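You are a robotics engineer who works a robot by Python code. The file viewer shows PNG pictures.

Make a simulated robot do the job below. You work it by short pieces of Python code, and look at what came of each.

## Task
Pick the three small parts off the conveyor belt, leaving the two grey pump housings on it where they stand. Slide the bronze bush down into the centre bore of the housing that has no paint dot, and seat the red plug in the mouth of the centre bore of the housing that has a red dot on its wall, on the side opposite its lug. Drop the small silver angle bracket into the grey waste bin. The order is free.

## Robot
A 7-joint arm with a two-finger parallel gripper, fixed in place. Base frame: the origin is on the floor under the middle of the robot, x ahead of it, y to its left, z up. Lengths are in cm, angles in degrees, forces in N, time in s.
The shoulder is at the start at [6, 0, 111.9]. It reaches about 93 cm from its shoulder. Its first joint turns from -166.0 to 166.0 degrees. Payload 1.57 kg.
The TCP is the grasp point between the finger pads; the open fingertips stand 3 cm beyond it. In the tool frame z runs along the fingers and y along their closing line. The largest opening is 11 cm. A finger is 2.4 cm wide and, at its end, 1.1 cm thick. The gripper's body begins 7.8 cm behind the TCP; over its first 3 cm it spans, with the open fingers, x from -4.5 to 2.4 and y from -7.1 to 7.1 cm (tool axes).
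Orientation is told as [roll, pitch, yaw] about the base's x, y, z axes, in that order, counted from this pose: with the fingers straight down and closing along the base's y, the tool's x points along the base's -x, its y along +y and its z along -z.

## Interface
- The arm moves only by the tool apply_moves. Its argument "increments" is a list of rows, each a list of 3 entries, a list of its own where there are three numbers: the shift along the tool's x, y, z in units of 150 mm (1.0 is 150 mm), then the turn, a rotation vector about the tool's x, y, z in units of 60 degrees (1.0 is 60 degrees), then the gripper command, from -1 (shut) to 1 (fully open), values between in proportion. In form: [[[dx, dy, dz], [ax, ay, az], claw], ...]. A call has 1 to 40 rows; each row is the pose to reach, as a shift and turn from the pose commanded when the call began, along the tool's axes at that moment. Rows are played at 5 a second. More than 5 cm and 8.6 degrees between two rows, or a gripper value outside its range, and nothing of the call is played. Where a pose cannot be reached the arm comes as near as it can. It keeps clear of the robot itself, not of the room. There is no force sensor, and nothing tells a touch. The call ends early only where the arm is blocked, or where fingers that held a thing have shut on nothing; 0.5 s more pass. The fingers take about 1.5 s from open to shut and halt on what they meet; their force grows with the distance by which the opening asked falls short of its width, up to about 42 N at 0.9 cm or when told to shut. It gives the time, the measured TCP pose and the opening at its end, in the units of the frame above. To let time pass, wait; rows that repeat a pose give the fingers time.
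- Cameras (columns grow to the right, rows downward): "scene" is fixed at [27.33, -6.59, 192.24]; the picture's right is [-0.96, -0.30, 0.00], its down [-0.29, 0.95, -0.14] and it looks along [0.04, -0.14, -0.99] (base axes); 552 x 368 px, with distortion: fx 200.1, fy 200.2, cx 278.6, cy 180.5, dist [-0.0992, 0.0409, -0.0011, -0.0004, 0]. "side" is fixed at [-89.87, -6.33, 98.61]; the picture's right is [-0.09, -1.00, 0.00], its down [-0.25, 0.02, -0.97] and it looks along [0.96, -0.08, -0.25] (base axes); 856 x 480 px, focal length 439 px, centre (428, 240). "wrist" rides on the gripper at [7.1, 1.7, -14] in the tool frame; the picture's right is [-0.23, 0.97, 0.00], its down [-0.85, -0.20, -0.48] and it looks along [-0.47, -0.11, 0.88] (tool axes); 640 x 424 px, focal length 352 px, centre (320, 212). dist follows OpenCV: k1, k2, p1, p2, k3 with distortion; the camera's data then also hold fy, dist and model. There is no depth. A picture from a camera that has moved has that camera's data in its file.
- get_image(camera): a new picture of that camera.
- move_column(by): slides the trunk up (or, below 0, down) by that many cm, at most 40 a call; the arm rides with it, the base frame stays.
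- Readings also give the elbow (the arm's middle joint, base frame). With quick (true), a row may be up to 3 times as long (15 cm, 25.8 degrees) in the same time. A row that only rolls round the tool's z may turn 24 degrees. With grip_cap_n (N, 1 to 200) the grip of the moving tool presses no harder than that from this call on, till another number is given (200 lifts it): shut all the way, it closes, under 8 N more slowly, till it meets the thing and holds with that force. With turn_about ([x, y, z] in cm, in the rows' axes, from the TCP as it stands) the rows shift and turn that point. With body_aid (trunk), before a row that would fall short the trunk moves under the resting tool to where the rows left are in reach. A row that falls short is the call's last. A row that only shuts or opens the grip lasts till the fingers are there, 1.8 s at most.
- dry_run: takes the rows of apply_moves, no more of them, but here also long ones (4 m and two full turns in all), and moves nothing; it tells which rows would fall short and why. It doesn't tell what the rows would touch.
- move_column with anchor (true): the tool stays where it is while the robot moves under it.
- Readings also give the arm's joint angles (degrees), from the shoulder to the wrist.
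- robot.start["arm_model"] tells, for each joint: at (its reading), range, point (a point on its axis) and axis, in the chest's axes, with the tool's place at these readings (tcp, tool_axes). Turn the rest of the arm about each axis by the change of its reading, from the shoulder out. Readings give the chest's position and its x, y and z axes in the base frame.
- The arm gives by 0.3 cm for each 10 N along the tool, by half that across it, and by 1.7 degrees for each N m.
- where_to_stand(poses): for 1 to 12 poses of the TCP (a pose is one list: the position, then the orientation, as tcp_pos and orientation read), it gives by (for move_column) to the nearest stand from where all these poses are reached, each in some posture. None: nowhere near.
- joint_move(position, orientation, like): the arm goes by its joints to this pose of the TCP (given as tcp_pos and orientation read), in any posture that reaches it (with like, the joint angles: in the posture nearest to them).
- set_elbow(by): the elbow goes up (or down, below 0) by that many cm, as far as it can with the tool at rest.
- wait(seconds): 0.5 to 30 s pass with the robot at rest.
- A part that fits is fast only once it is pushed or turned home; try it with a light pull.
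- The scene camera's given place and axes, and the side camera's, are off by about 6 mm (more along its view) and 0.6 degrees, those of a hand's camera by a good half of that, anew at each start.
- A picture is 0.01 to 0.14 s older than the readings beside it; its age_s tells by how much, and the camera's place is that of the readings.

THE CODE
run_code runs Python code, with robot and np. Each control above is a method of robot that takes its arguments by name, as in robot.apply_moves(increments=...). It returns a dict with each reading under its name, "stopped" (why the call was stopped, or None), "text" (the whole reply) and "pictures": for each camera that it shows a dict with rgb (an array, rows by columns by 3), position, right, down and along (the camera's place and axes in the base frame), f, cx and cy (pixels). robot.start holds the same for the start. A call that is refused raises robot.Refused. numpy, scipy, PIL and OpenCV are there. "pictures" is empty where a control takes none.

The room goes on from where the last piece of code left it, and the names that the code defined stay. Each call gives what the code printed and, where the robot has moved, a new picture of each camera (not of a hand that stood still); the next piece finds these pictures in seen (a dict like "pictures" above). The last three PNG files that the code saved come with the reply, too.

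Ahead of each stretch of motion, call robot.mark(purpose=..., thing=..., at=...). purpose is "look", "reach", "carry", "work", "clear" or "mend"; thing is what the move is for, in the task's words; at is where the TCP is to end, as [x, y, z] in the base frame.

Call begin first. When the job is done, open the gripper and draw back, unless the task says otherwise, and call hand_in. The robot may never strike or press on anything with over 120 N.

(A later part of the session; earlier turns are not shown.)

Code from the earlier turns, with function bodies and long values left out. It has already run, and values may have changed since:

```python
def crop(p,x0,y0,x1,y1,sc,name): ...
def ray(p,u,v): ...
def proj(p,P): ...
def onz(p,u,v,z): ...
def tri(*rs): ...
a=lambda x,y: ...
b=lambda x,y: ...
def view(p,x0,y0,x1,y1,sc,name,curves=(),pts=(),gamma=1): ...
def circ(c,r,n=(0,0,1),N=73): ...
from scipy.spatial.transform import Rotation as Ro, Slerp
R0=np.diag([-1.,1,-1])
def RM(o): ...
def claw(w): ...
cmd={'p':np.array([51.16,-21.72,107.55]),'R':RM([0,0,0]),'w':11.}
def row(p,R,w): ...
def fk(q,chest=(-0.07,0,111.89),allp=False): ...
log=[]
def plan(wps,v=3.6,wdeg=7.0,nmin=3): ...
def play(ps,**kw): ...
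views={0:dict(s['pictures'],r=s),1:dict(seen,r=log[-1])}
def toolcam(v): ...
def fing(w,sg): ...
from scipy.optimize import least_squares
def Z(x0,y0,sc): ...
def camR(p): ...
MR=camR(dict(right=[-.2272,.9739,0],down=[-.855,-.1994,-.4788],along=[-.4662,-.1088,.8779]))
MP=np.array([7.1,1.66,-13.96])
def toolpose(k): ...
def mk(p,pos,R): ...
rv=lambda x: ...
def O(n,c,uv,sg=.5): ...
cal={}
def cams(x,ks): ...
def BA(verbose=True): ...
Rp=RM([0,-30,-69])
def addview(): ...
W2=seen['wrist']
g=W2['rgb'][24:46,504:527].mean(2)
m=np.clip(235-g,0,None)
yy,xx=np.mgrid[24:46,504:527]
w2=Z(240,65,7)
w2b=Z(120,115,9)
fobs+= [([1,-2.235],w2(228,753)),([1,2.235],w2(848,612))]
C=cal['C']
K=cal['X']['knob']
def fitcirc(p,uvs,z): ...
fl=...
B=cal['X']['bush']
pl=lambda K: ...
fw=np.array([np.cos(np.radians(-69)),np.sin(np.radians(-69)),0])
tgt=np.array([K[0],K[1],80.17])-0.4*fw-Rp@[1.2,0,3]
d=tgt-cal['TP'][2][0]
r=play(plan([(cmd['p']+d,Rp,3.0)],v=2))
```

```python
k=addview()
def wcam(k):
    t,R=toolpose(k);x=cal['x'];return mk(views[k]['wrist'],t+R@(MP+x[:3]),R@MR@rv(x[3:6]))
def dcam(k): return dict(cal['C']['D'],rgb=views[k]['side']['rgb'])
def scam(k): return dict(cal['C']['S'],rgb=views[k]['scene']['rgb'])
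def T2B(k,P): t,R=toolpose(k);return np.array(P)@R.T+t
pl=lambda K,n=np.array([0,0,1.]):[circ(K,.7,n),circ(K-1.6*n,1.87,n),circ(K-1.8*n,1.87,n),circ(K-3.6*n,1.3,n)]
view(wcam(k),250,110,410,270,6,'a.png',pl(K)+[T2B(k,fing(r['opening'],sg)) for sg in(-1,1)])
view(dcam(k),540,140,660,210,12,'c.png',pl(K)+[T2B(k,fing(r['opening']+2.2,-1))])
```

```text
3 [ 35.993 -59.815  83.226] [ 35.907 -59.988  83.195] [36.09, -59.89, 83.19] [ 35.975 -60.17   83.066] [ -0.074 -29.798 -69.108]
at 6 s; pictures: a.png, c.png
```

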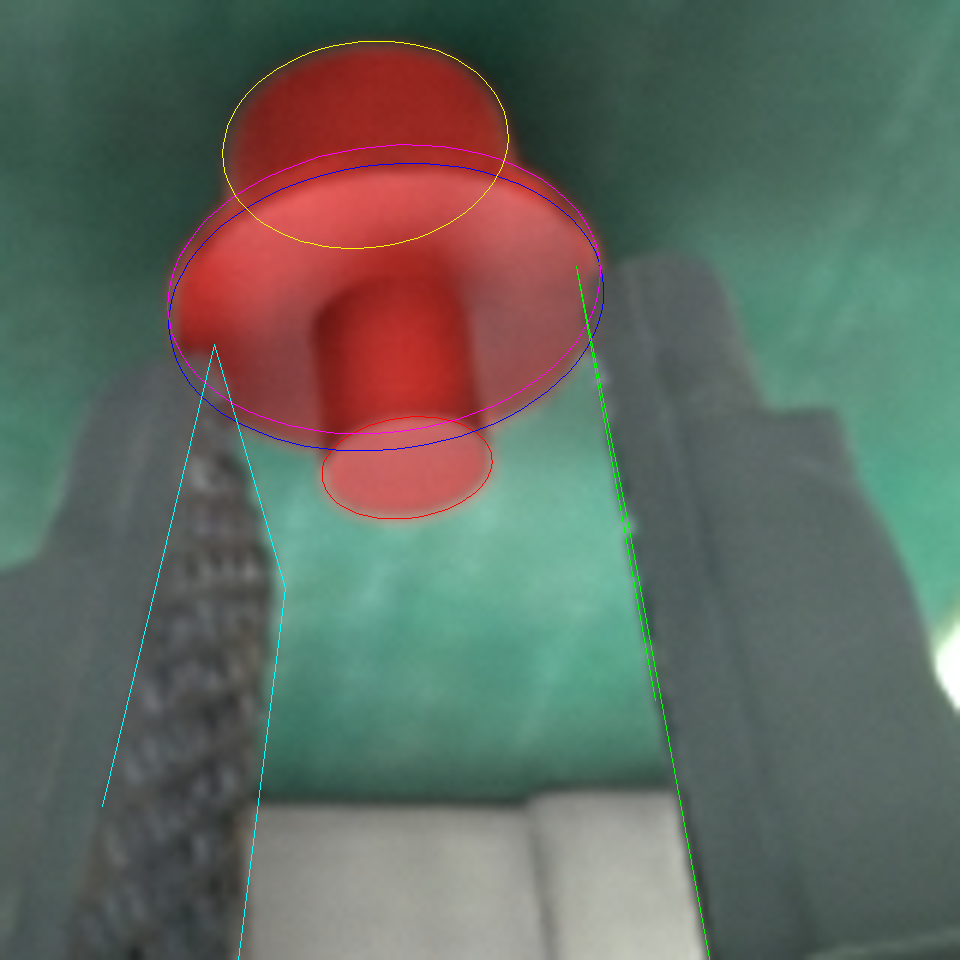

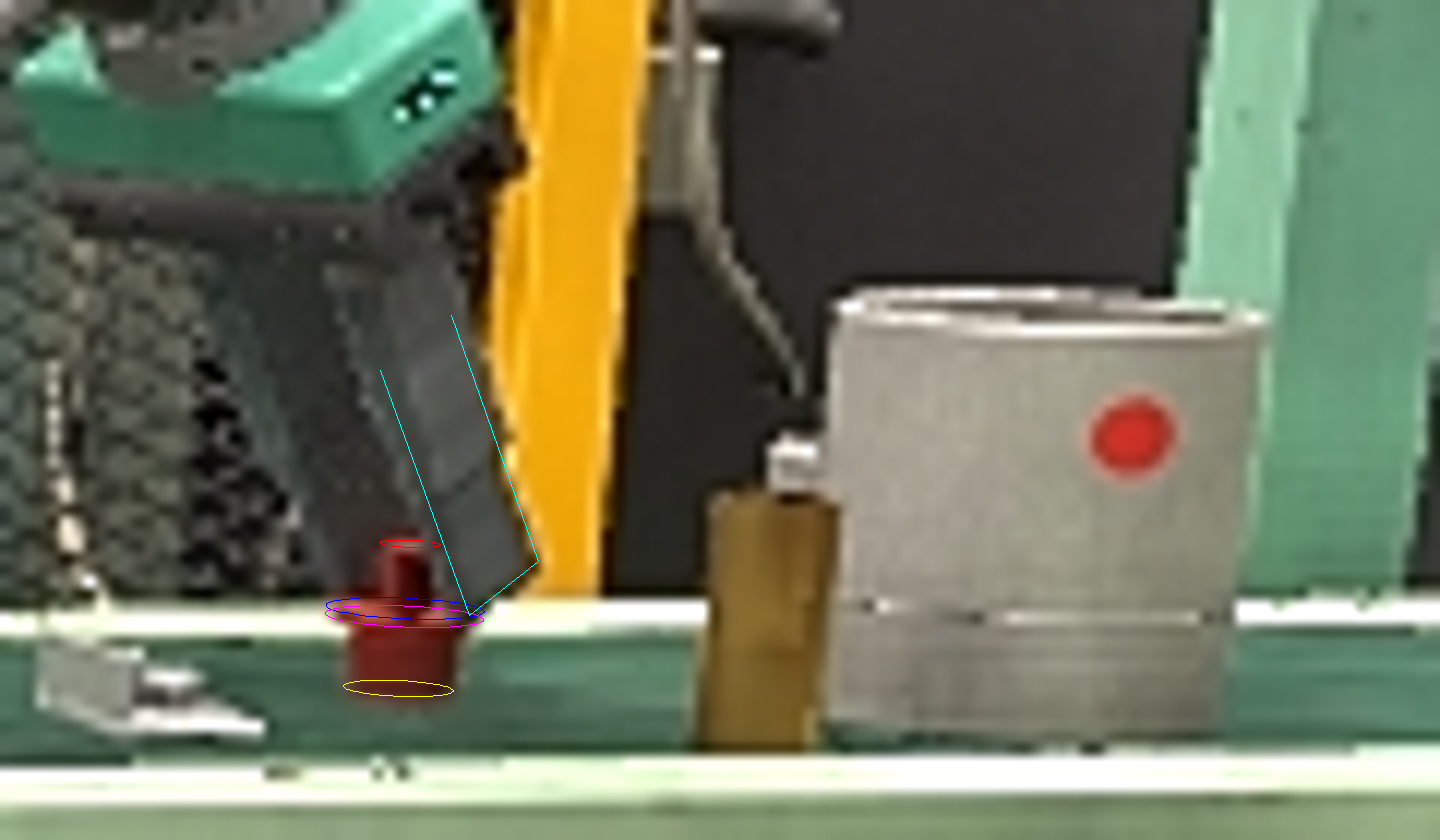

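```python
r=play([(cmd['p'],cmd['R'],0)],grip_cap_n=35)
```

```text
3 time_s: 7.6
tcp_pos: [36.07, -59.94, 83.23]
orientation: [-0.2, -30.0, -69.1]
opening: 1.25
joint angles: [61.4, 39.6, 25.7, 68.3, 4.3, 16.7, 5.4]
elbow: [18.07, -22.38, 127.16]
joints allow a turn about the tool's z of: [160.0, -170.0]
trunk travel left (down, up): [-52.6, 6.4]
chest position: [-0.09, 0.01, 111.89]
chest axes: [[1.0, -0.0002, 0.0002], [0.0002, 1.0, -0.0001], [-0.0002, 0.0001, 1.0]] 
stopped None cmd [ 35.975 -60.17   83.066] [ -0. -30. -69.]
at 8 s; pictures: scene, wrist, side
```

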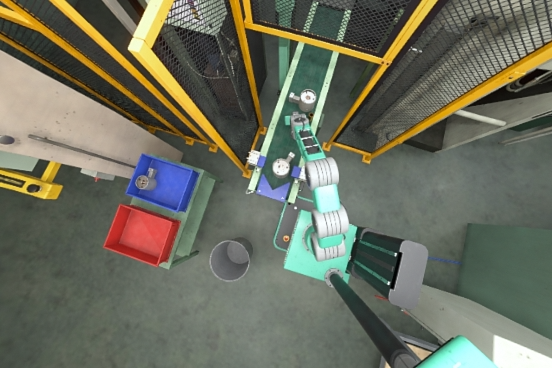

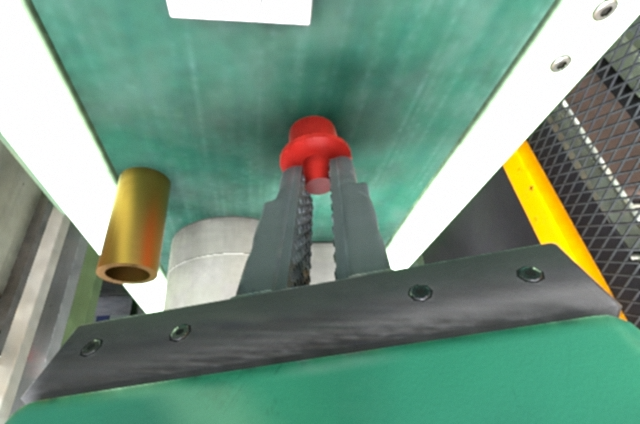

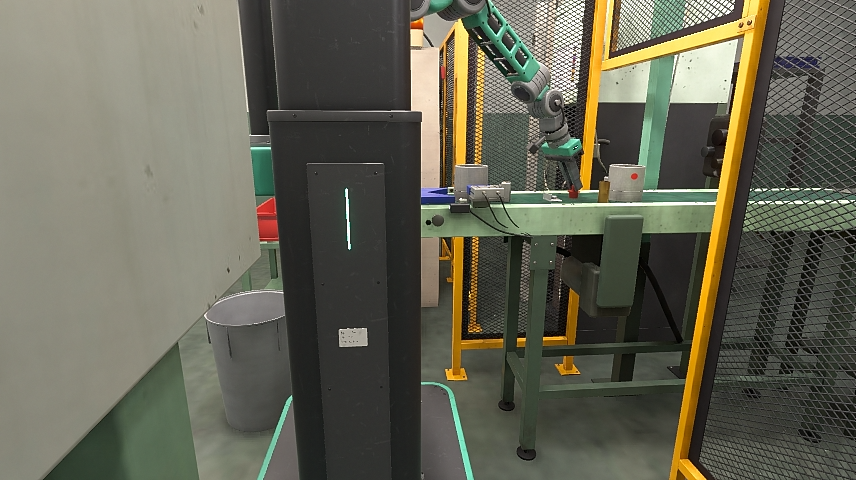

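```python
k=addview()
view(wcam(k),250,110,410,270,6,'a.png',pl(K)+[T2B(k,fing(r['opening'],sg)) for sg in(-1,1)])
view(dcam(k),540,140,660,210,12,'c.png',pl(K)+[T2B(k,fing(r['opening']+2.2,-1))])
view(wcam(3),80,160,240,320,6,'b.png',[circ(B,1.33),circ(B-[0,0,5.9],1.33),circ([*cal['X']['Hd'][:2],77.8],4.5)])
```

```text
4 [ 35.95  -60.02   83.422] [ 35.976 -59.986  83.214] [36.07, -59.94, 83.23] [ 35.975 -60.17   83.066] [ -0.249 -29.938 -69.152]
at 8 s; pictures: a.png, c.png, b.png
```

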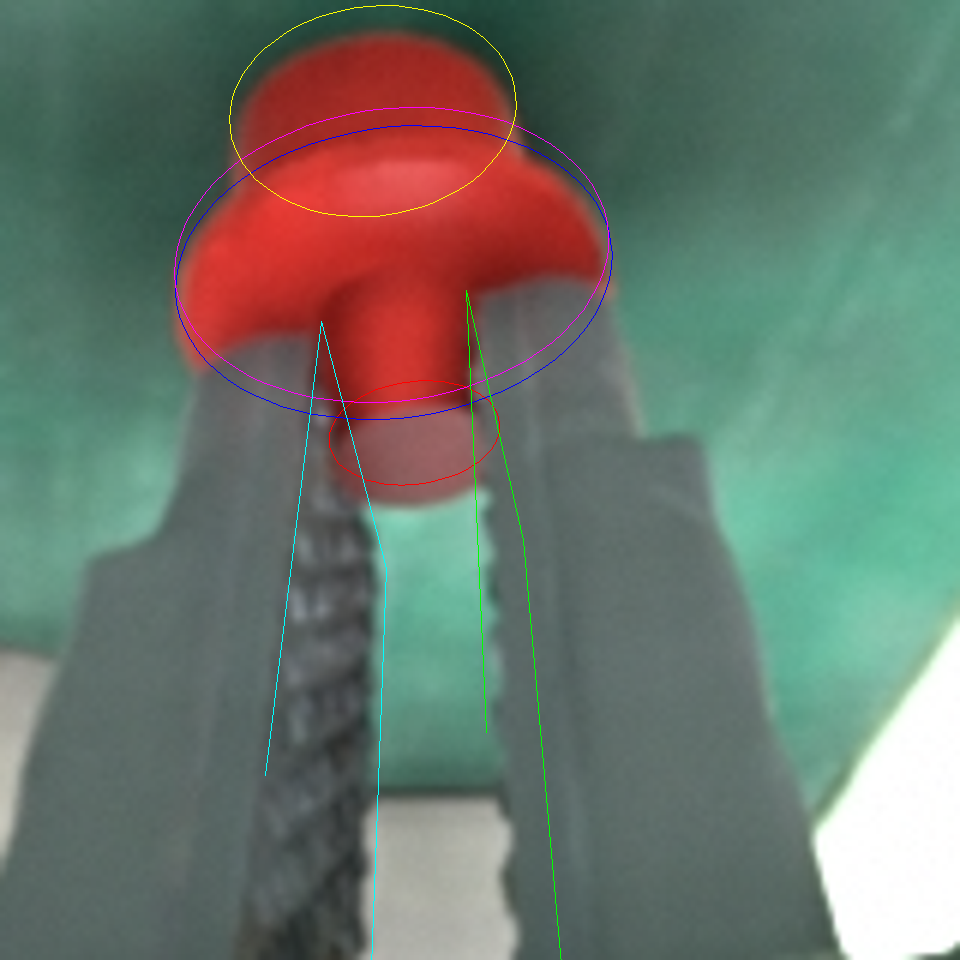

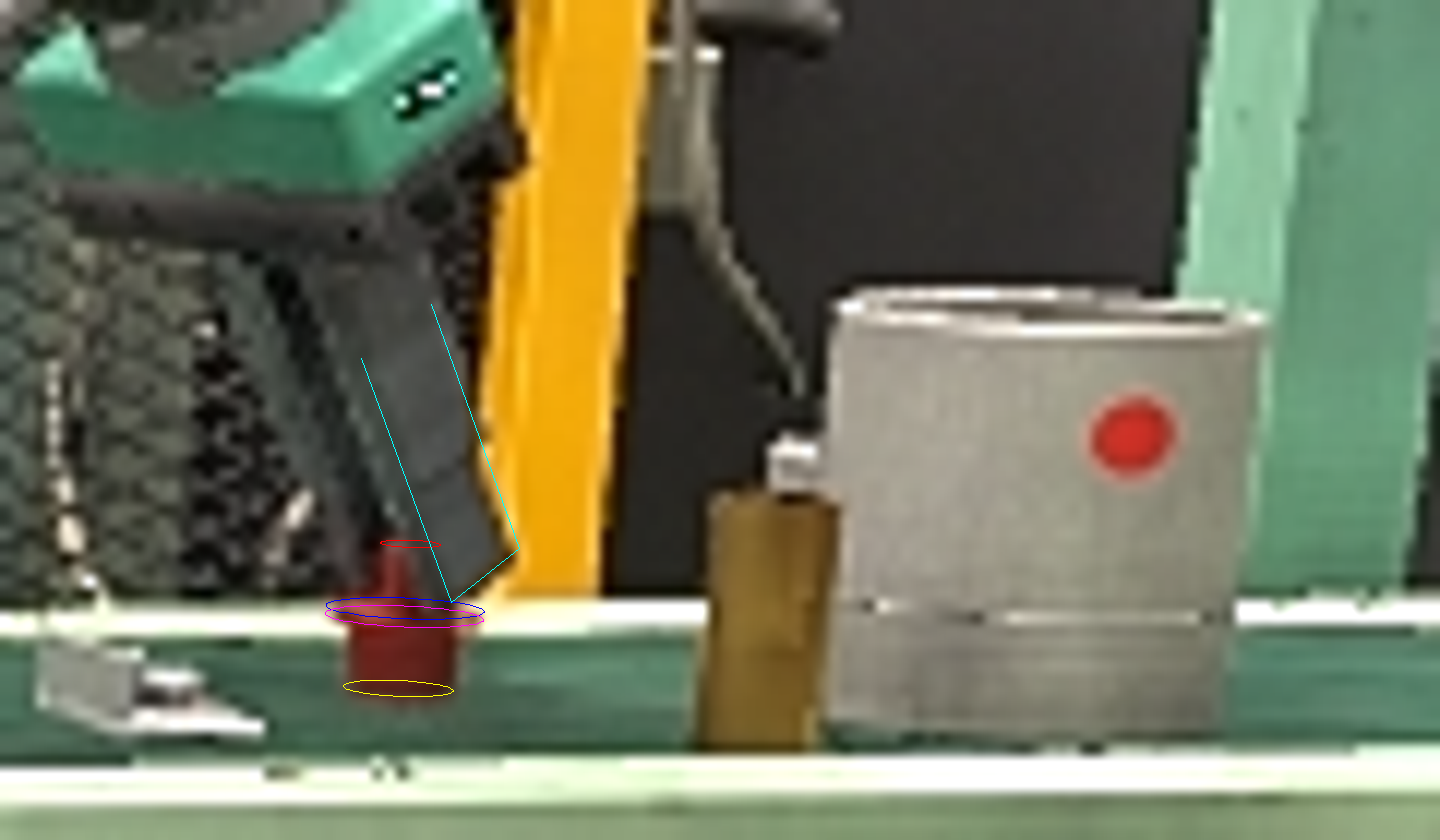

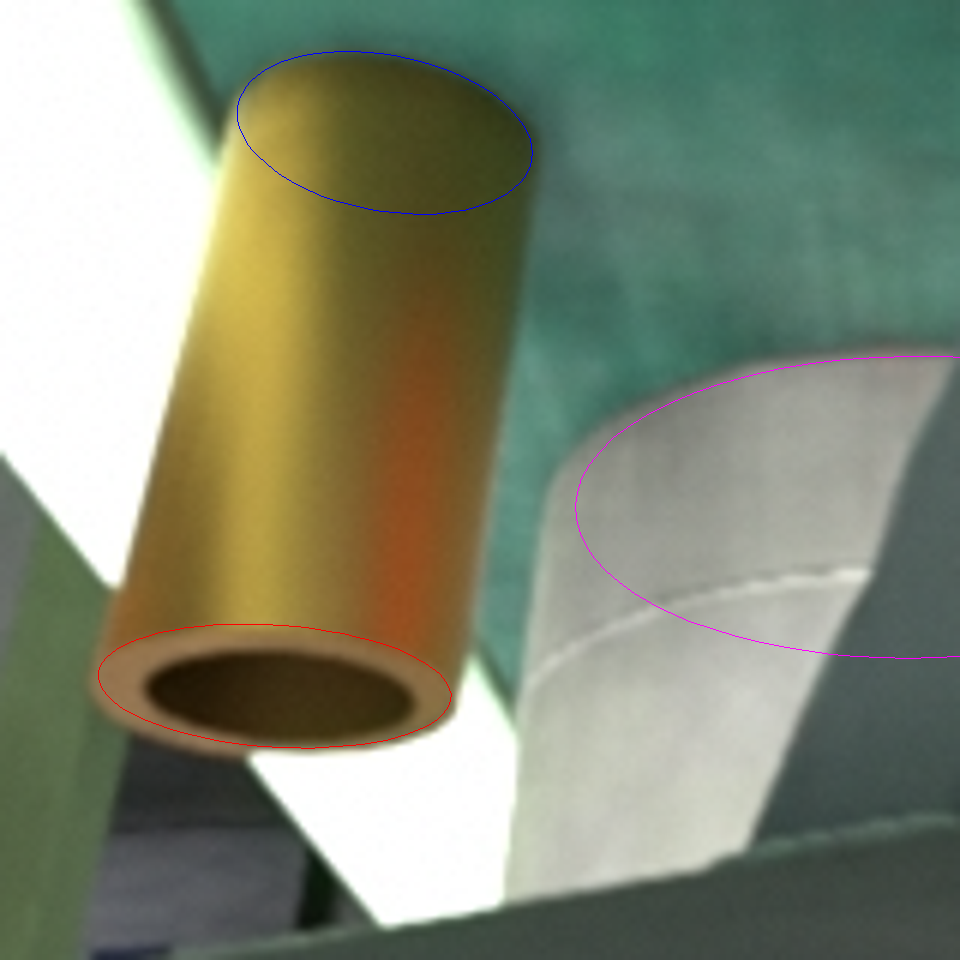

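```python
def toolpose(k):
    p=views[k]['wrist'];r_=views[k]['r'];Rc=camR(p)@MR.T;tc=p['position']-Rc@MP
    tf,Rf=fk(r_['joint angles'],r_['chest position'])
    R=Ro.from_matrix(np.array([Rc,Rf,RM(r_['orientation'])])).mean([.5,.3,.2]).as_matrix()
    return .7*(tf+[.06,.04,.04])+.15*tc+.15*np.array(r_['tcp_pos']),R
def bez(P,R1,w1,n=14,Rfrac=(0,1),wfrac=(0,1)):
    from math import comb
    P=[cmd['p']]+[np.array(q,float) for q in P];m=len(P)-1;sl=Slerp([0,1],Ro.from_matrix(np.array([cmd['R'],R1])))
    fr=lambda t,f:float(np.clip((t-f[0])/(f[1]-f[0]),0,1))
    return [(sum(comb(m,i)*t**i*(1-t)**(m-i)*P[i] for i in range(m+1)),sl(fr(t,Rfrac)).as_matrix(),cmd['w']+(w1-cmd['w'])*fr(t,wfrac)) for t in np.linspace(0,1,n+1)[1:]]
Hd=cal['X']['Hd'];p0=cmd['p'].copy();dxy=np.r_[Hd[:2]-K[:2],0]
end=p0+dxy+[0,0,11.6]
ps=plan(bez([p0+[0,0,11],p0+dxy*.3+[0,0,14],end],Rp,0),v=3)
for q in ps:
    bt=K-[0,0,3.6]+q[0]-p0;print(round(np.linalg.norm(bt[:2]-Hd[:2]),1),round(bt[2],1),end=' | ')
    assert np.linalg.norm(bt[:2]-Hd[:2])>7.5 or bt[2]>88.8
robot.mark(purpose='carry',thing='red plug',at=list(map(float,p0+dxy+[0,0,7])))
r=play(ps)
```

```text
14.0 78.8 | 13.9 80.7 | 13.5 83.5 | 12.6 86.2 | 10.9 88.5 | 8.5 89.8 | 5.6 90.2 | 2.8 90.0 | 0.9 89.6 | 0.0 89.4 | 4 time_s: 10.1
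tcp_pos: [31.4, -73.28, 94.62]
orientation: [-0.1, -30.0, -69.1]
opening: 1.26
joint angles: [71.3, 57.8, 8.9, 40.5, -1.1, 42.8, -1.1]
elbow: [15.18, -27.75, 123.1]
joints allow a turn about the tool's z of: [170.0, -170.0]
trunk travel left (down, up): [-52.6, 6.4]
chest position: [-0.08, -0.0, 111.89]
chest axes: [[1.0, 0.0, 0.0001], [0.0, 1.0, -0.0001], [-0.0001, 0.0001, 1.0]] 
stopped None cmd [ 31.423 -73.481  94.666] [  0. -30. -69.]
at 10 s; pictures: scene, wrist, side
```

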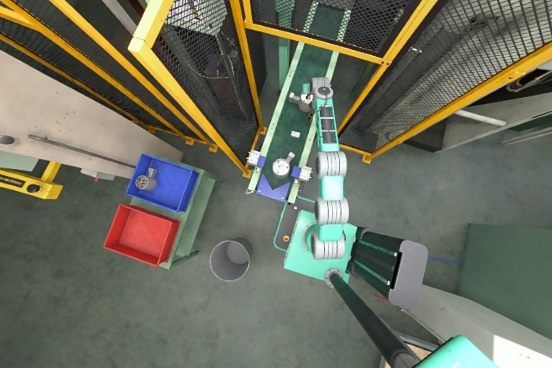

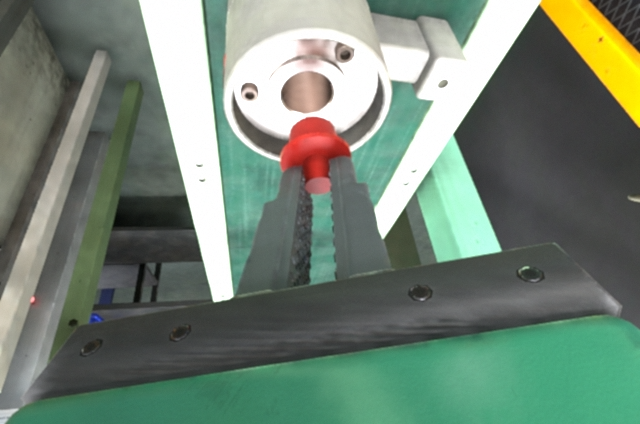

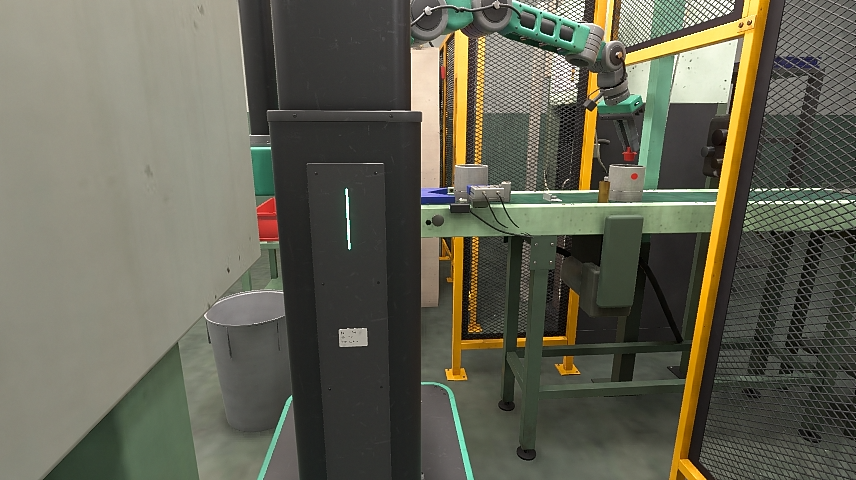

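```python
k=addview()
view(wcam(k),215,10,405,200,6,'a.png')
view(dcam(k),595,130,665,205,14,'c.png')
view(wcam(k),170,0,480,210,4,'b.png',gamma=2)
def blob(p,u,v,h=6,th=None):
    u,v=int(round(u)),int(round(v));g=p['rgb'][max(v-h,0):v+h+1,u-h:u+h+1].mean(2);yy,xx=np.mgrid[max(v-h,0):v+h+1,u-h:u+h+1]
    th=th or (g.min()+np.median(g))/2;m=np.clip(th-g,0,None);return (m*xx).sum()/m.sum(),(m*yy).sum()/m.sum()
for q in[(199,165),(202,180),(414,171),(407,183),(443,84)]:
    uv=blob(seen['wrist'],*q,5);print(uv,onz(wcam(k),*uv,78.1),proj(cal['C']['S'],onz(wcam(k),*uv,78.1)))
```

```text
5 [ 31.369 -73.339  94.612] [ 31.289 -73.411  94.56 ] [31.4, -73.28, 94.62] [ 31.423 -73.481  94.666] [ -0.19  -30.051 -69.148]
(np.float64(198.9070881226054), np.float64(165.36685823754792)) [ 23.104 -90.463  78.1  ] [[325.529  85.41 ]]
(np.float64(201.6559139784946), np.float64(180.16009557945043)) [ 23.105 -93.     78.1  ] [[326.509  82.087]]
(np.float64(413.5426900584795), np.float64(170.94502923976606)) [ 47.353 -90.576  78.1  ] [[289.253  75.011]]
(np.float64(405.4339622641509), np.float64(183.94182389937106)) [ 47.326 -93.136  78.1  ] [[290.431  71.744]]
(np.float64(443.37981388690054), np.float64(83.7195418754474)) [ 45.164 -78.416  78.1  ] [[287.015  91.942]]
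at 10 s; pictures: a.png, c.png, b.png
```

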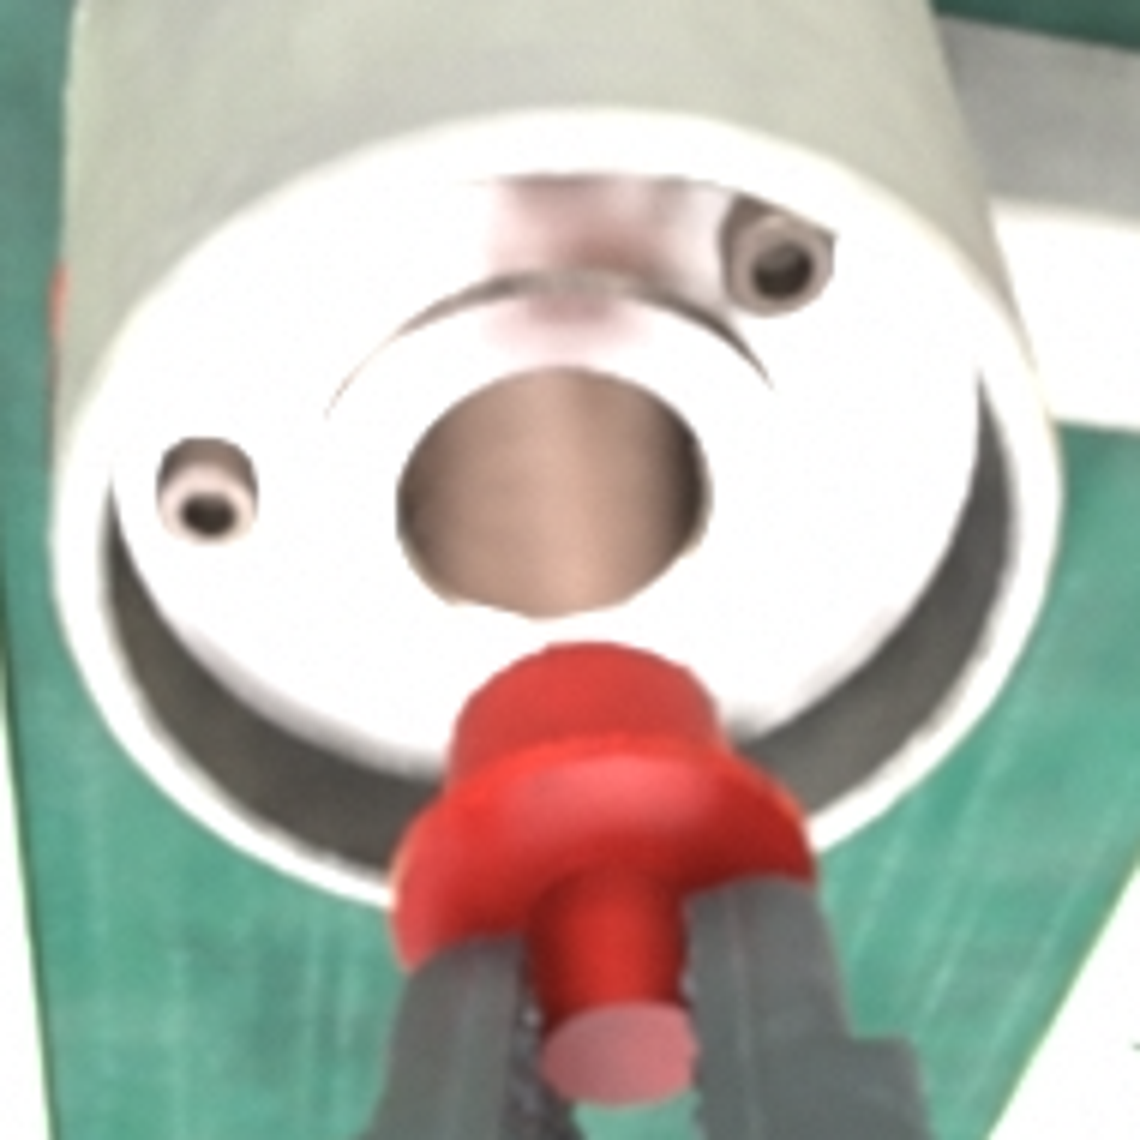

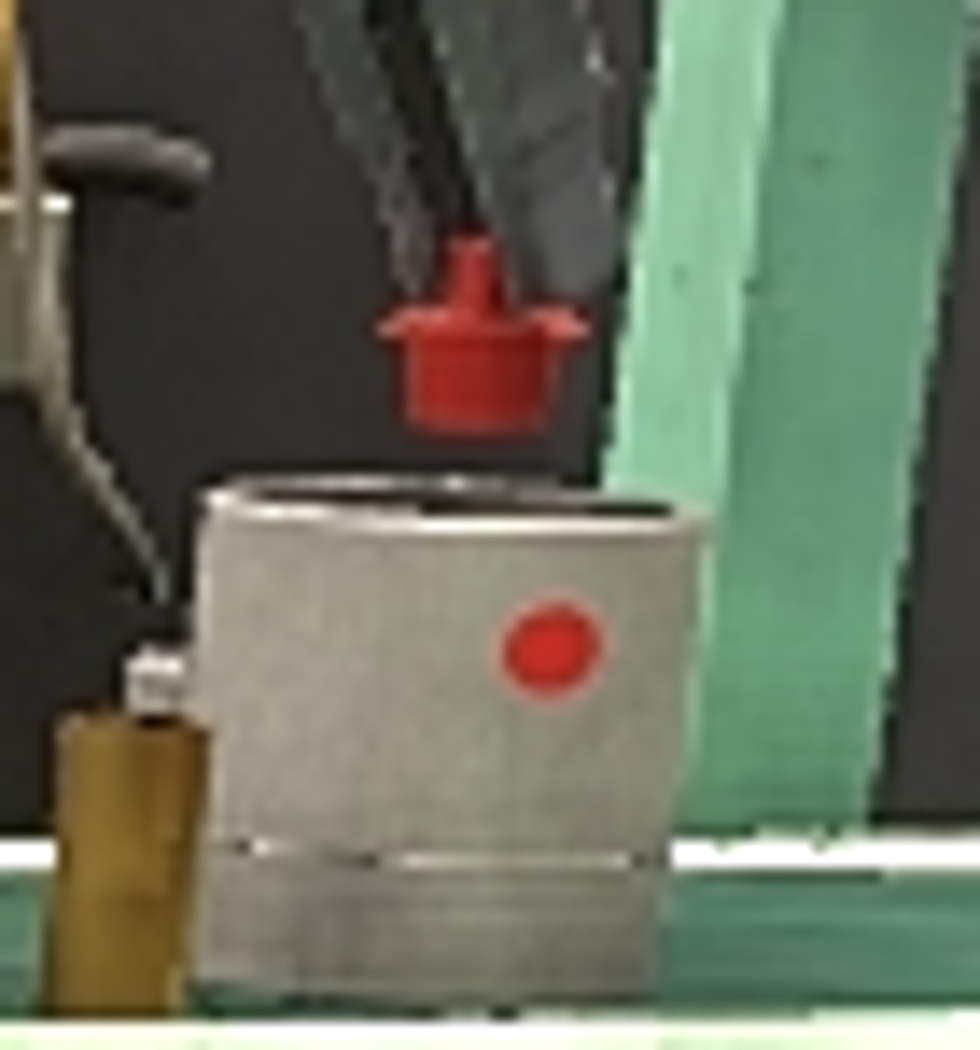

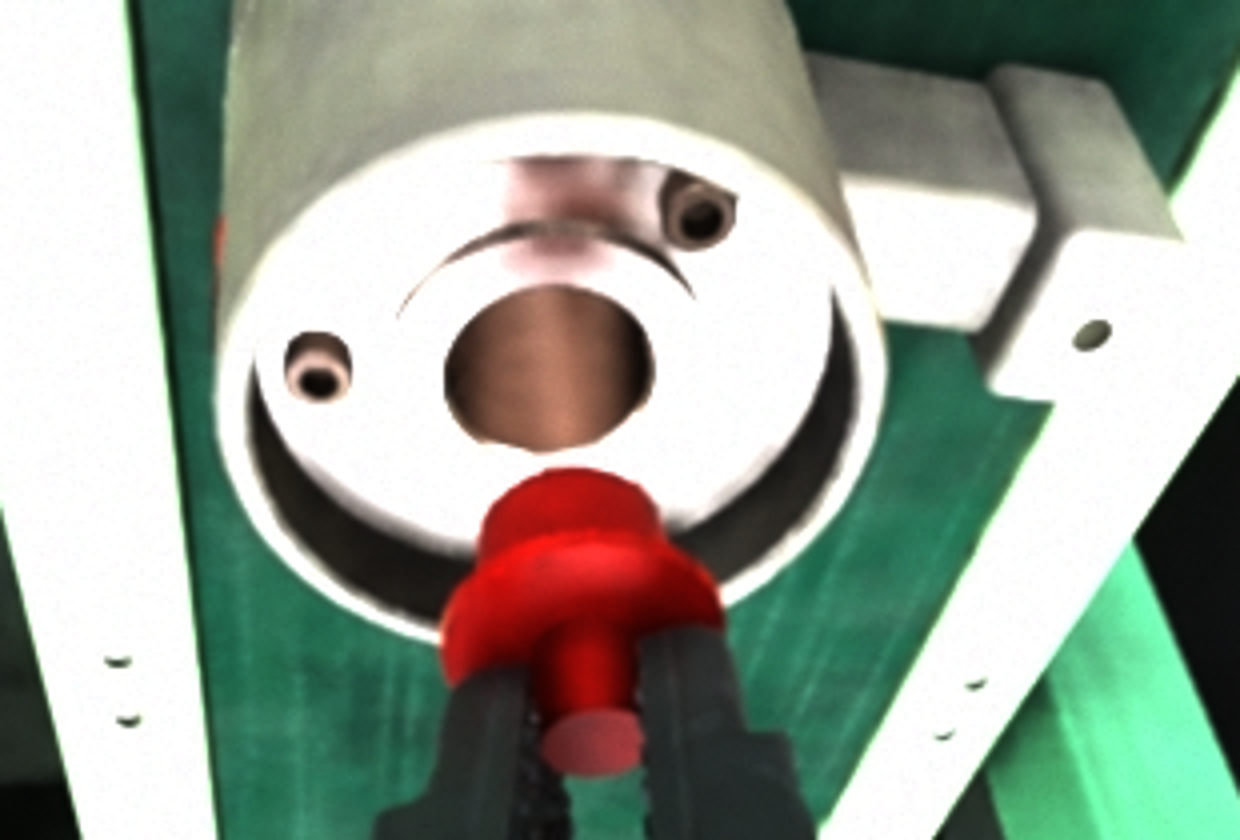

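```python
from scipy.ndimage import map_coordinates,gaussian_filter
def edges(p,c,r,angs,n=(0,0,1),rng=3,ch=None,minc=6):
    """subpixel edge points near the projected circle; angs: base azimuth in degrees"""
    img=p['rgb'].astype(float)
    if ch is not None: img=ch(img)[...,None]
    n=np.array(n,float);n/=np.linalg.norm(n);e1=np.cross([0,1,0],n);e1/=np.linalg.norm(e1);e2=np.cross(n,e1);out=[]
    for t in np.radians(angs):
        f=lambda t:np.array(c)+r*(np.cos(t)*e1+np.sin(t)*e2)
        u0,u1=proj(p,[f(t),f(t+.01)]);tg=(u1-u0)/np.linalg.norm(u1-u0);nn=np.array([-tg[1],tg[0]])
        s_=np.arange(-rng-1,rng+1.01,.1);pr=0
        for o in(-1,0,1):
            q=u0+o*tg+np.outer(s_,nn);pr=pr+np.stack([map_coordinates(img[...,j],[q[:,1],q[:,0]],order=1,mode='nearest') for j in range(img.shape[2])],1)/3
        g=np.linalg.norm(pr[20:]-pr[:-20],axis=1);i=g.argmax()
        if g[i]>minc and 0<i<len(g)-1: out.append(u0+nn*s_[i+10])
    return np.array(out)
def fitc(p,uvs,z,r=None):
    Q=np.array([onz(p,*uv,z)[:2] for uv in uvs])
    o=least_squares(lambda x:np.r_[np.linalg.norm(Q-x[:2],axis=1)-(r or x[2]),1e-6*x[2]],np.r_[Q.mean(0),1],loss='soft_l1',f_scale=.02);return o.x,round(float(np.std(o.fun)),3)
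w5=Z(215,10,6);c5=wcam(5)
rim0,_=fitc(c5,[w5(*q) for q in[(50,540),(130,740),(380,905),(900,800),(1062,500),(900,195),(600,105),(250,215)]],87.4)
rim=edges(c5,[*rim0[:2],87.4],rim0[2],np.r_[-42:265:6]);print('rim',[(z,fitc(c5,rim,z)) for z in(87.3,87.4,87.5)])
b0,_=fitc(c5,[w5(*q) for q in[(397,510),(560,365),(712,490),(545,617)]],86.4)
bore=edges(c5,[*b0[:2],86.4],b0[2],np.r_[15:215:8]);print('bore',[(z,fitc(c5,bore,z)) for z in(86.2,86.4,86.6,86.8)])
# plug in the tool frame (from view 3, where it stood on the belt)
t3,R3=toolpose(3);t5,R5=toolpose(5)
Kt=R3.T@(K-t3);K5=t5+R5@Kt;print('Kt',Kt,'K5',K5)
red=lambda im:im[...,0]-im[...,1]
e1=edges(c5,K5-[0,0,3.6],1.27,np.r_[35:190:8]);print('plug bottom',fitc(c5,e1,K5[2]-3.6))
e2=edges(c5,K5,.7,np.r_[-115:-25:8,70:150:8],rng=4);print('knob',fitc(c5,e2,K5[2]))
view(c5,215,10,405,200,6,'a.png',pl(K5),list(rim)+list(bore)+list(e1)+list(e2))
x,_=fitc(c5,rim,87.4)
view(dcam(5),595,130,665,205,14,'c.png',pl(K5)+[circ([*x[:2],87.4],x[2]),circ([*x[:2],77.8],x[2])])
```

```text
rim [(87.3, (array([ 31.622, -74.078,   4.759]), 0.037)), (87.4, (array([ 31.601, -73.991,   4.728]), 0.036)), (87.5, (array([ 31.579, -73.904,   4.698]), 0.036))]
bore [(86.2, (array([ 31.591, -73.921,   1.521]), 0.014)), (86.4, (array([ 31.551, -73.76 ,   1.503]), 0.014)), (86.6, (array([ 31.511, -73.599,   1.485]), 0.014)), (86.8, (array([ 31.472, -73.437,   1.466]), 0.014))]
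Kt [ 0.255 -0.069  1.906] K5 [ 31.56  -74.051  92.834]
plug bottom (array([ 31.634, -74.104,   1.214]), 0.012)
knob (array([ 31.594, -73.987,   0.708]), 0.07)
at 10 s; pictures: a.png, c.png
```

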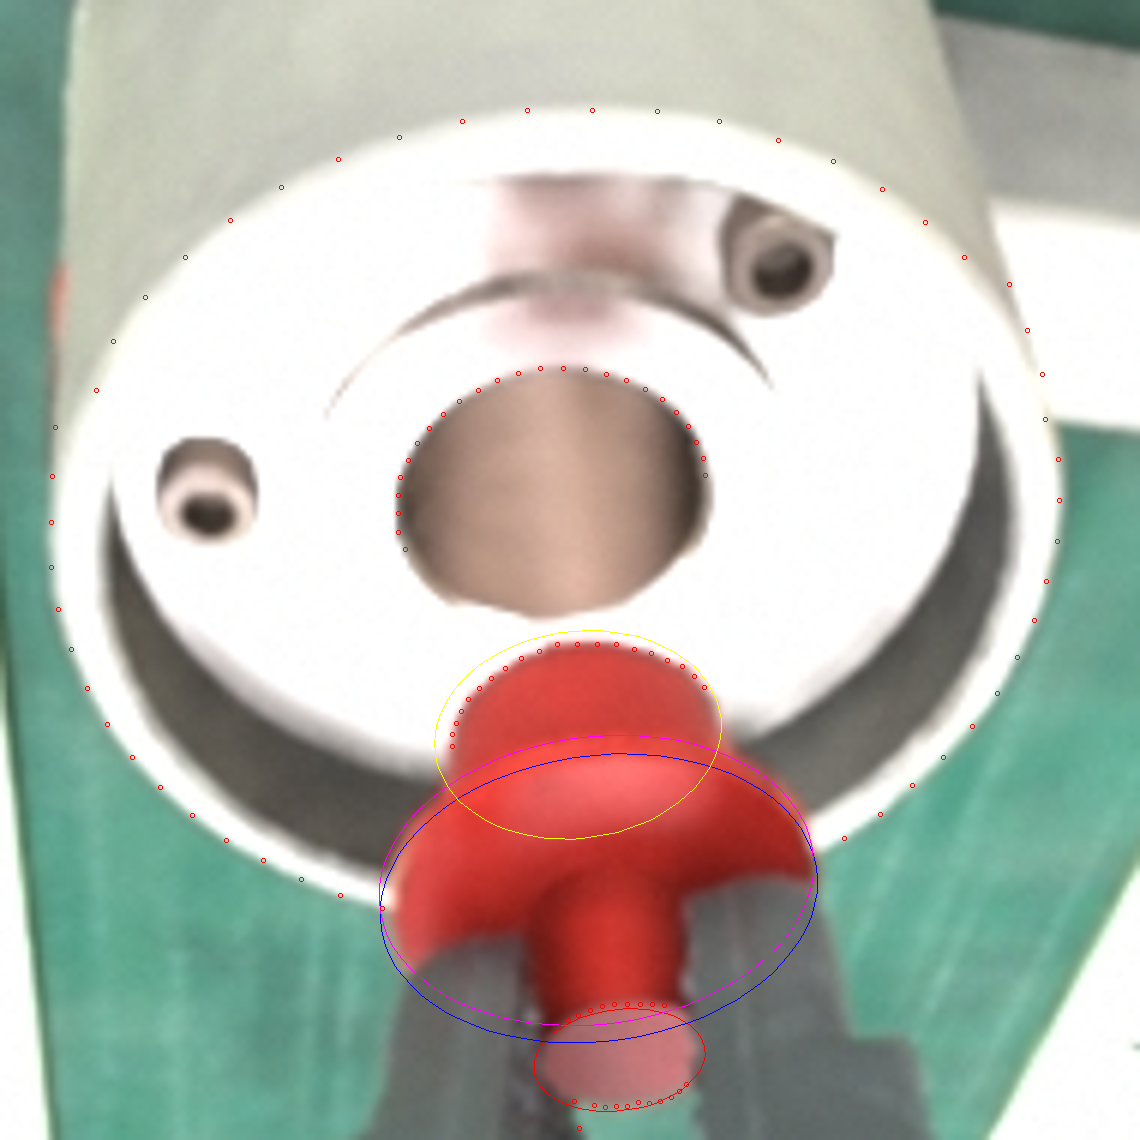

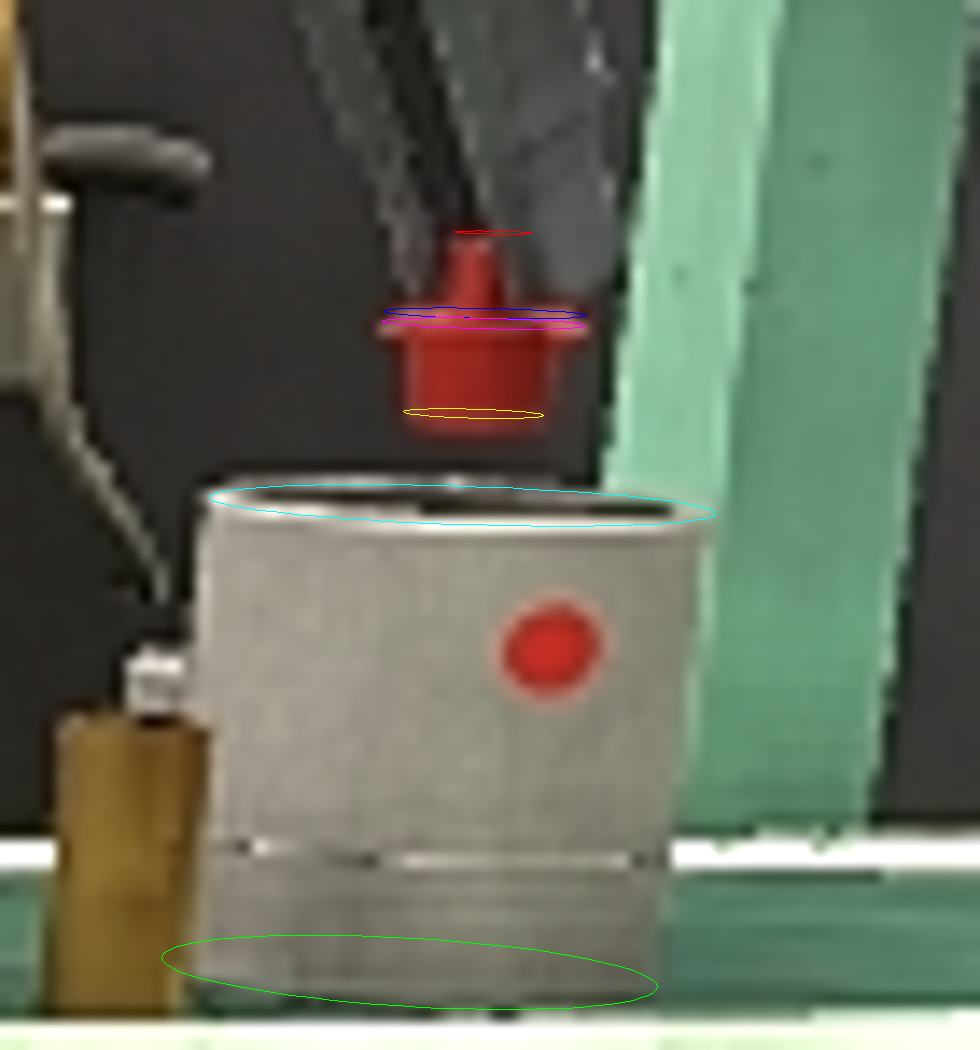

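```python
pb=np.array([31.63,-74.12,89.1]);pbt=R5.T@(pb-t5)
Rq=RM([0,-28.8,-69])
goal=cmd['p']+cmd['R']@pbt+(np.array([31.59,-73.93,86.5])-pb)
r=play(plan([(goal-Rq@pbt,Rq,0)],v=1.5))
```

```text
5 time_s: 11.6
tcp_pos: [31.5, -73.33, 92.01]
orientation: [-0.2, -28.9, -69.2]
opening: 1.26
joint angles: [71.2, 60.8, 8.8, 39.0, -1.1, 42.6, -1.0]
elbow: [15.61, -27.71, 121.66]
joints allow a turn about the tool's z of: [170.0, -170.0]
trunk travel left (down, up): [-52.6, 6.4]
chest position: [-0.07, -0.01, 111.89]
chest axes: [[1.0, 0.0, 0.0], [0.0, 1.0, 0.0001], [0.0, -0.0001, 1.0]] 
stopped None cmd [ 31.424 -73.399  92.082] [  0.  -28.8 -69. ]
at 12 s; pictures: scene, wrist, side
```

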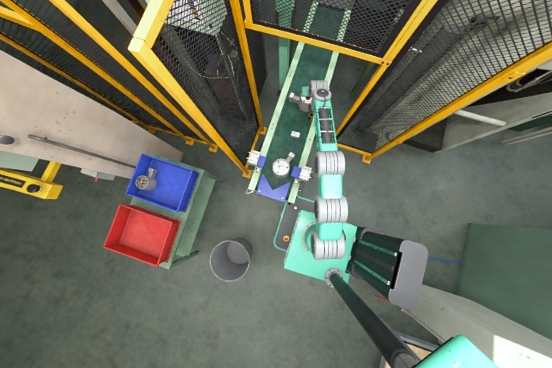

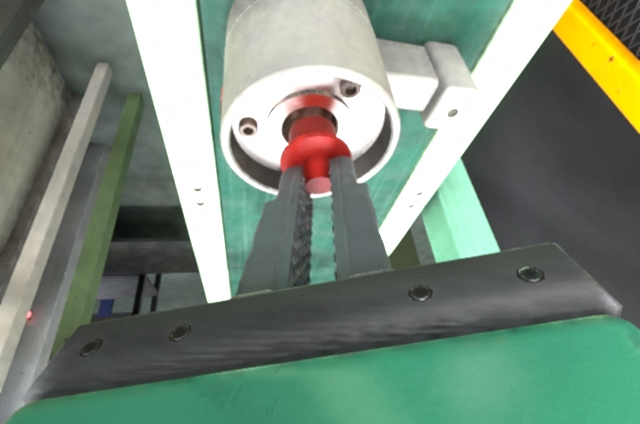

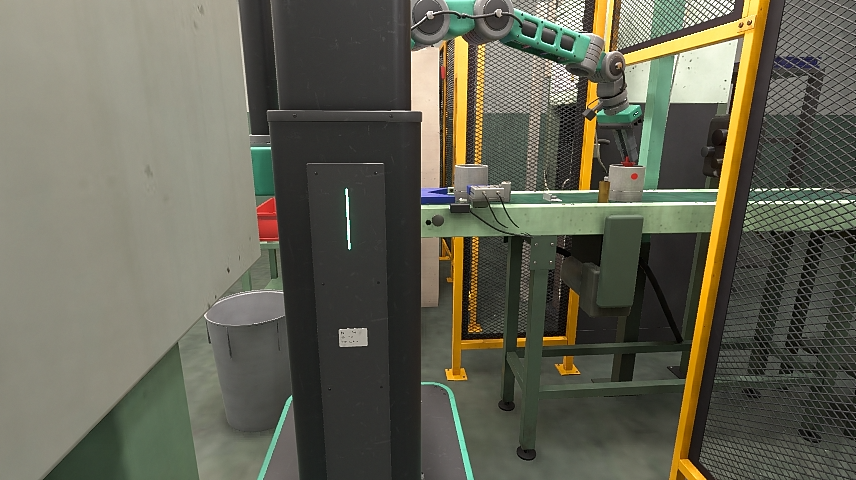

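```python
k=addview();c6=wcam(k);t6,R6=toolpose(k)
rim=edges(c6,[31.6,-73.99,87.4],4.73,np.r_[-35:255:6],rng=5);x,_=fitc(c6,rim,87.4);print('rim',x,_)
print('plug bottom',t6+R6@pbt);K6=t6+R6@Kt
view(c6,205,40,425,240,5,'a.png',[circ([*x[:2],86.15],1.5),circ(t6+R6@pbt,1.22)],rim)
view(dcam(k),595,130,665,205,14,'c.png',pl(K6)+[circ([*x[:2],87.4],x[2])])
```

```text
6 [ 31.455 -73.243  91.962] [ 31.397 -73.285  91.914] [31.5, -73.33, 92.01] [ 31.424 -73.399  92.082] [ -0.207 -28.862 -69.166]
rim [ 31.57  -73.92    4.727] 0.035
plug bottom [ 31.673 -73.918  86.434]
at 12 s; pictures: a.png, c.png
```

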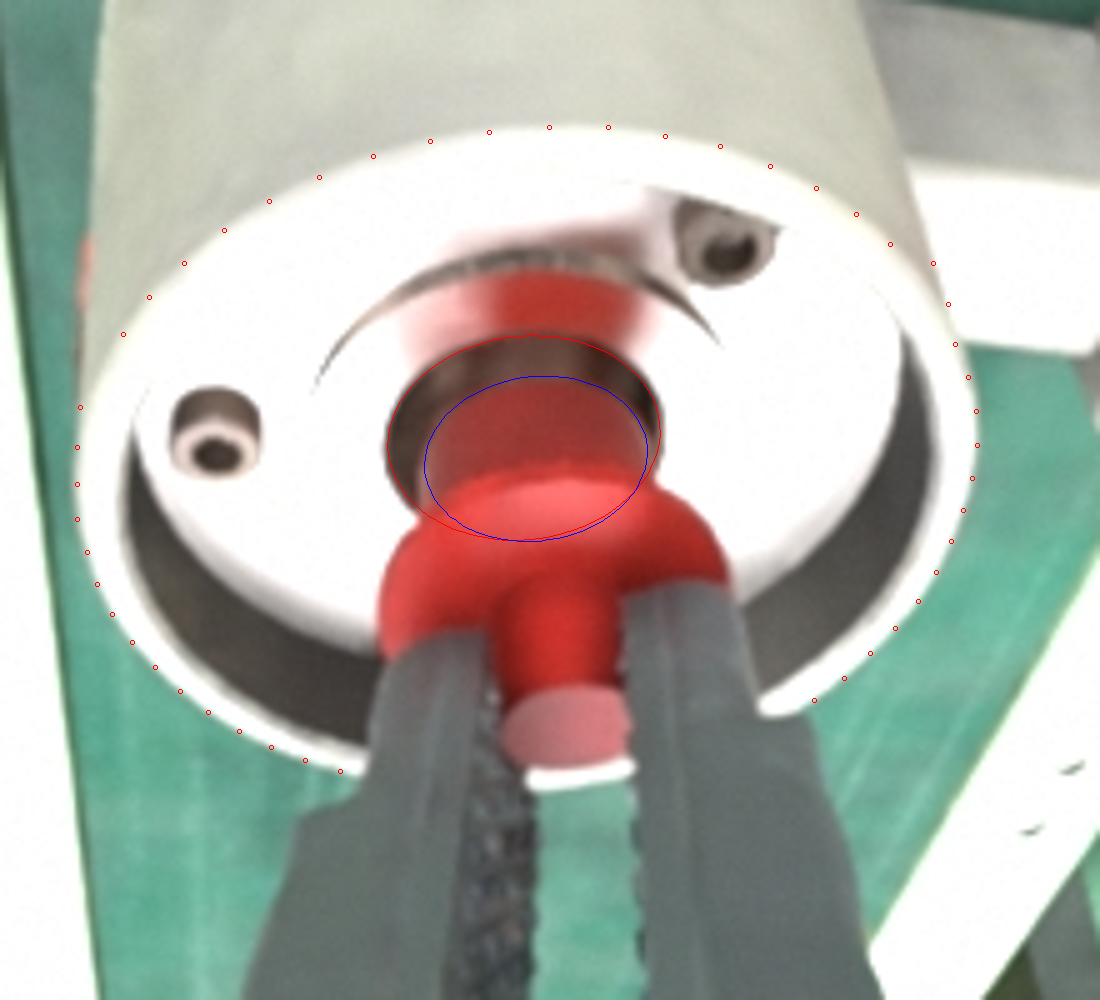

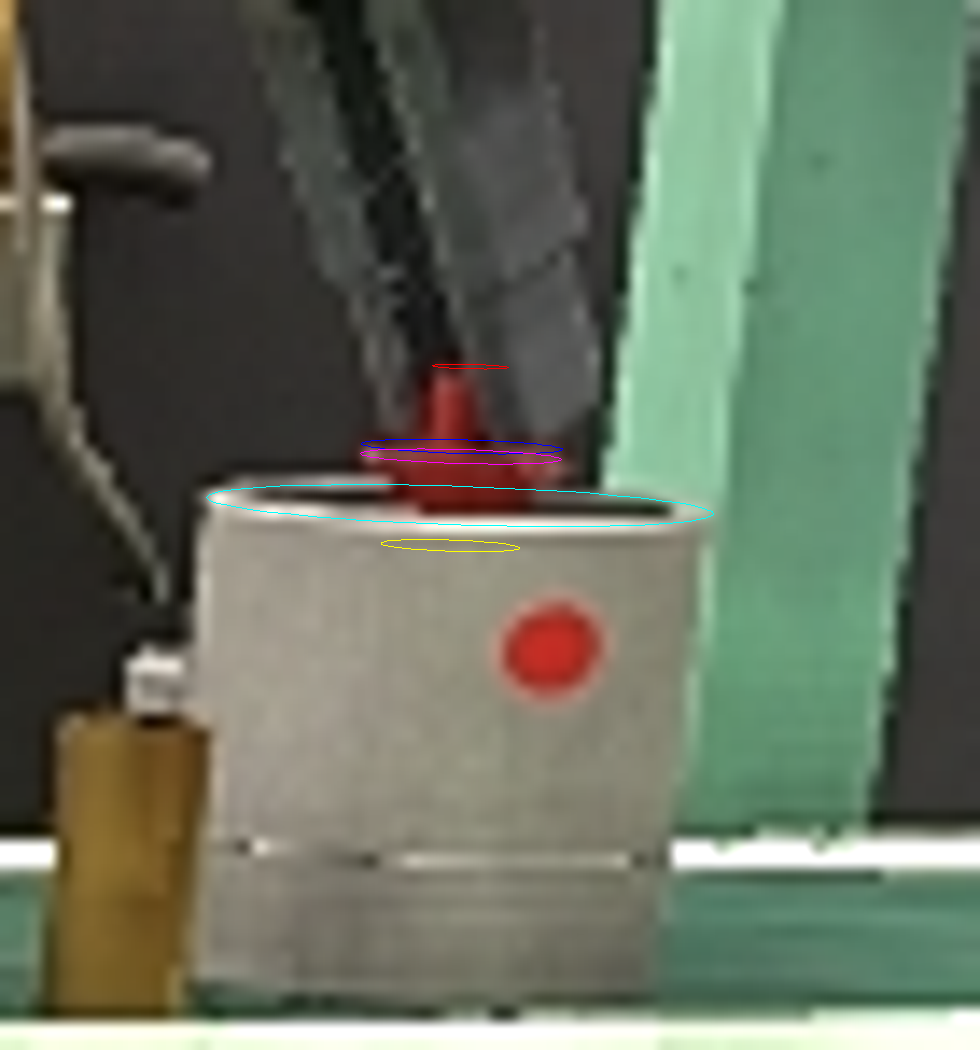

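```python
p=cmd['p']+[-.1,.03,0]
robot.mark(purpose='work',thing='red plug',at=list(map(float,p+[0,0,-2.6])))
r=play([(p+[0,0,-d],Rq,0) for d in(.15,.5,1.0,1.5,1.9,2.2,2.45,2.6)])
```

```text
6 time_s: 13.3
tcp_pos: [31.45, -73.35, 90.08]
orientation: [-0.1, -29.5, -69.2]
opening: 1.26
joint angles: [71.3, 61.5, 9.9, 39.5, -1.2, 39.7, -1.1]
elbow: [15.6, -28.24, 120.8]
joints allow a turn about the tool's z of: [170.0, -170.0]
trunk travel left (down, up): [-52.6, 6.4]
chest position: [0.09, 0.02, 111.86]
chest axes: [[1.0, 0.0, 0.0003], [0.0, 1.0, -0.0006], [-0.0003, 0.0006, 1.0]] 
stopped None cmd [ 31.324 -73.369  89.482] [ -0.  -28.8 -69. ]
at 13 s; pictures: scene, wrist, side
```

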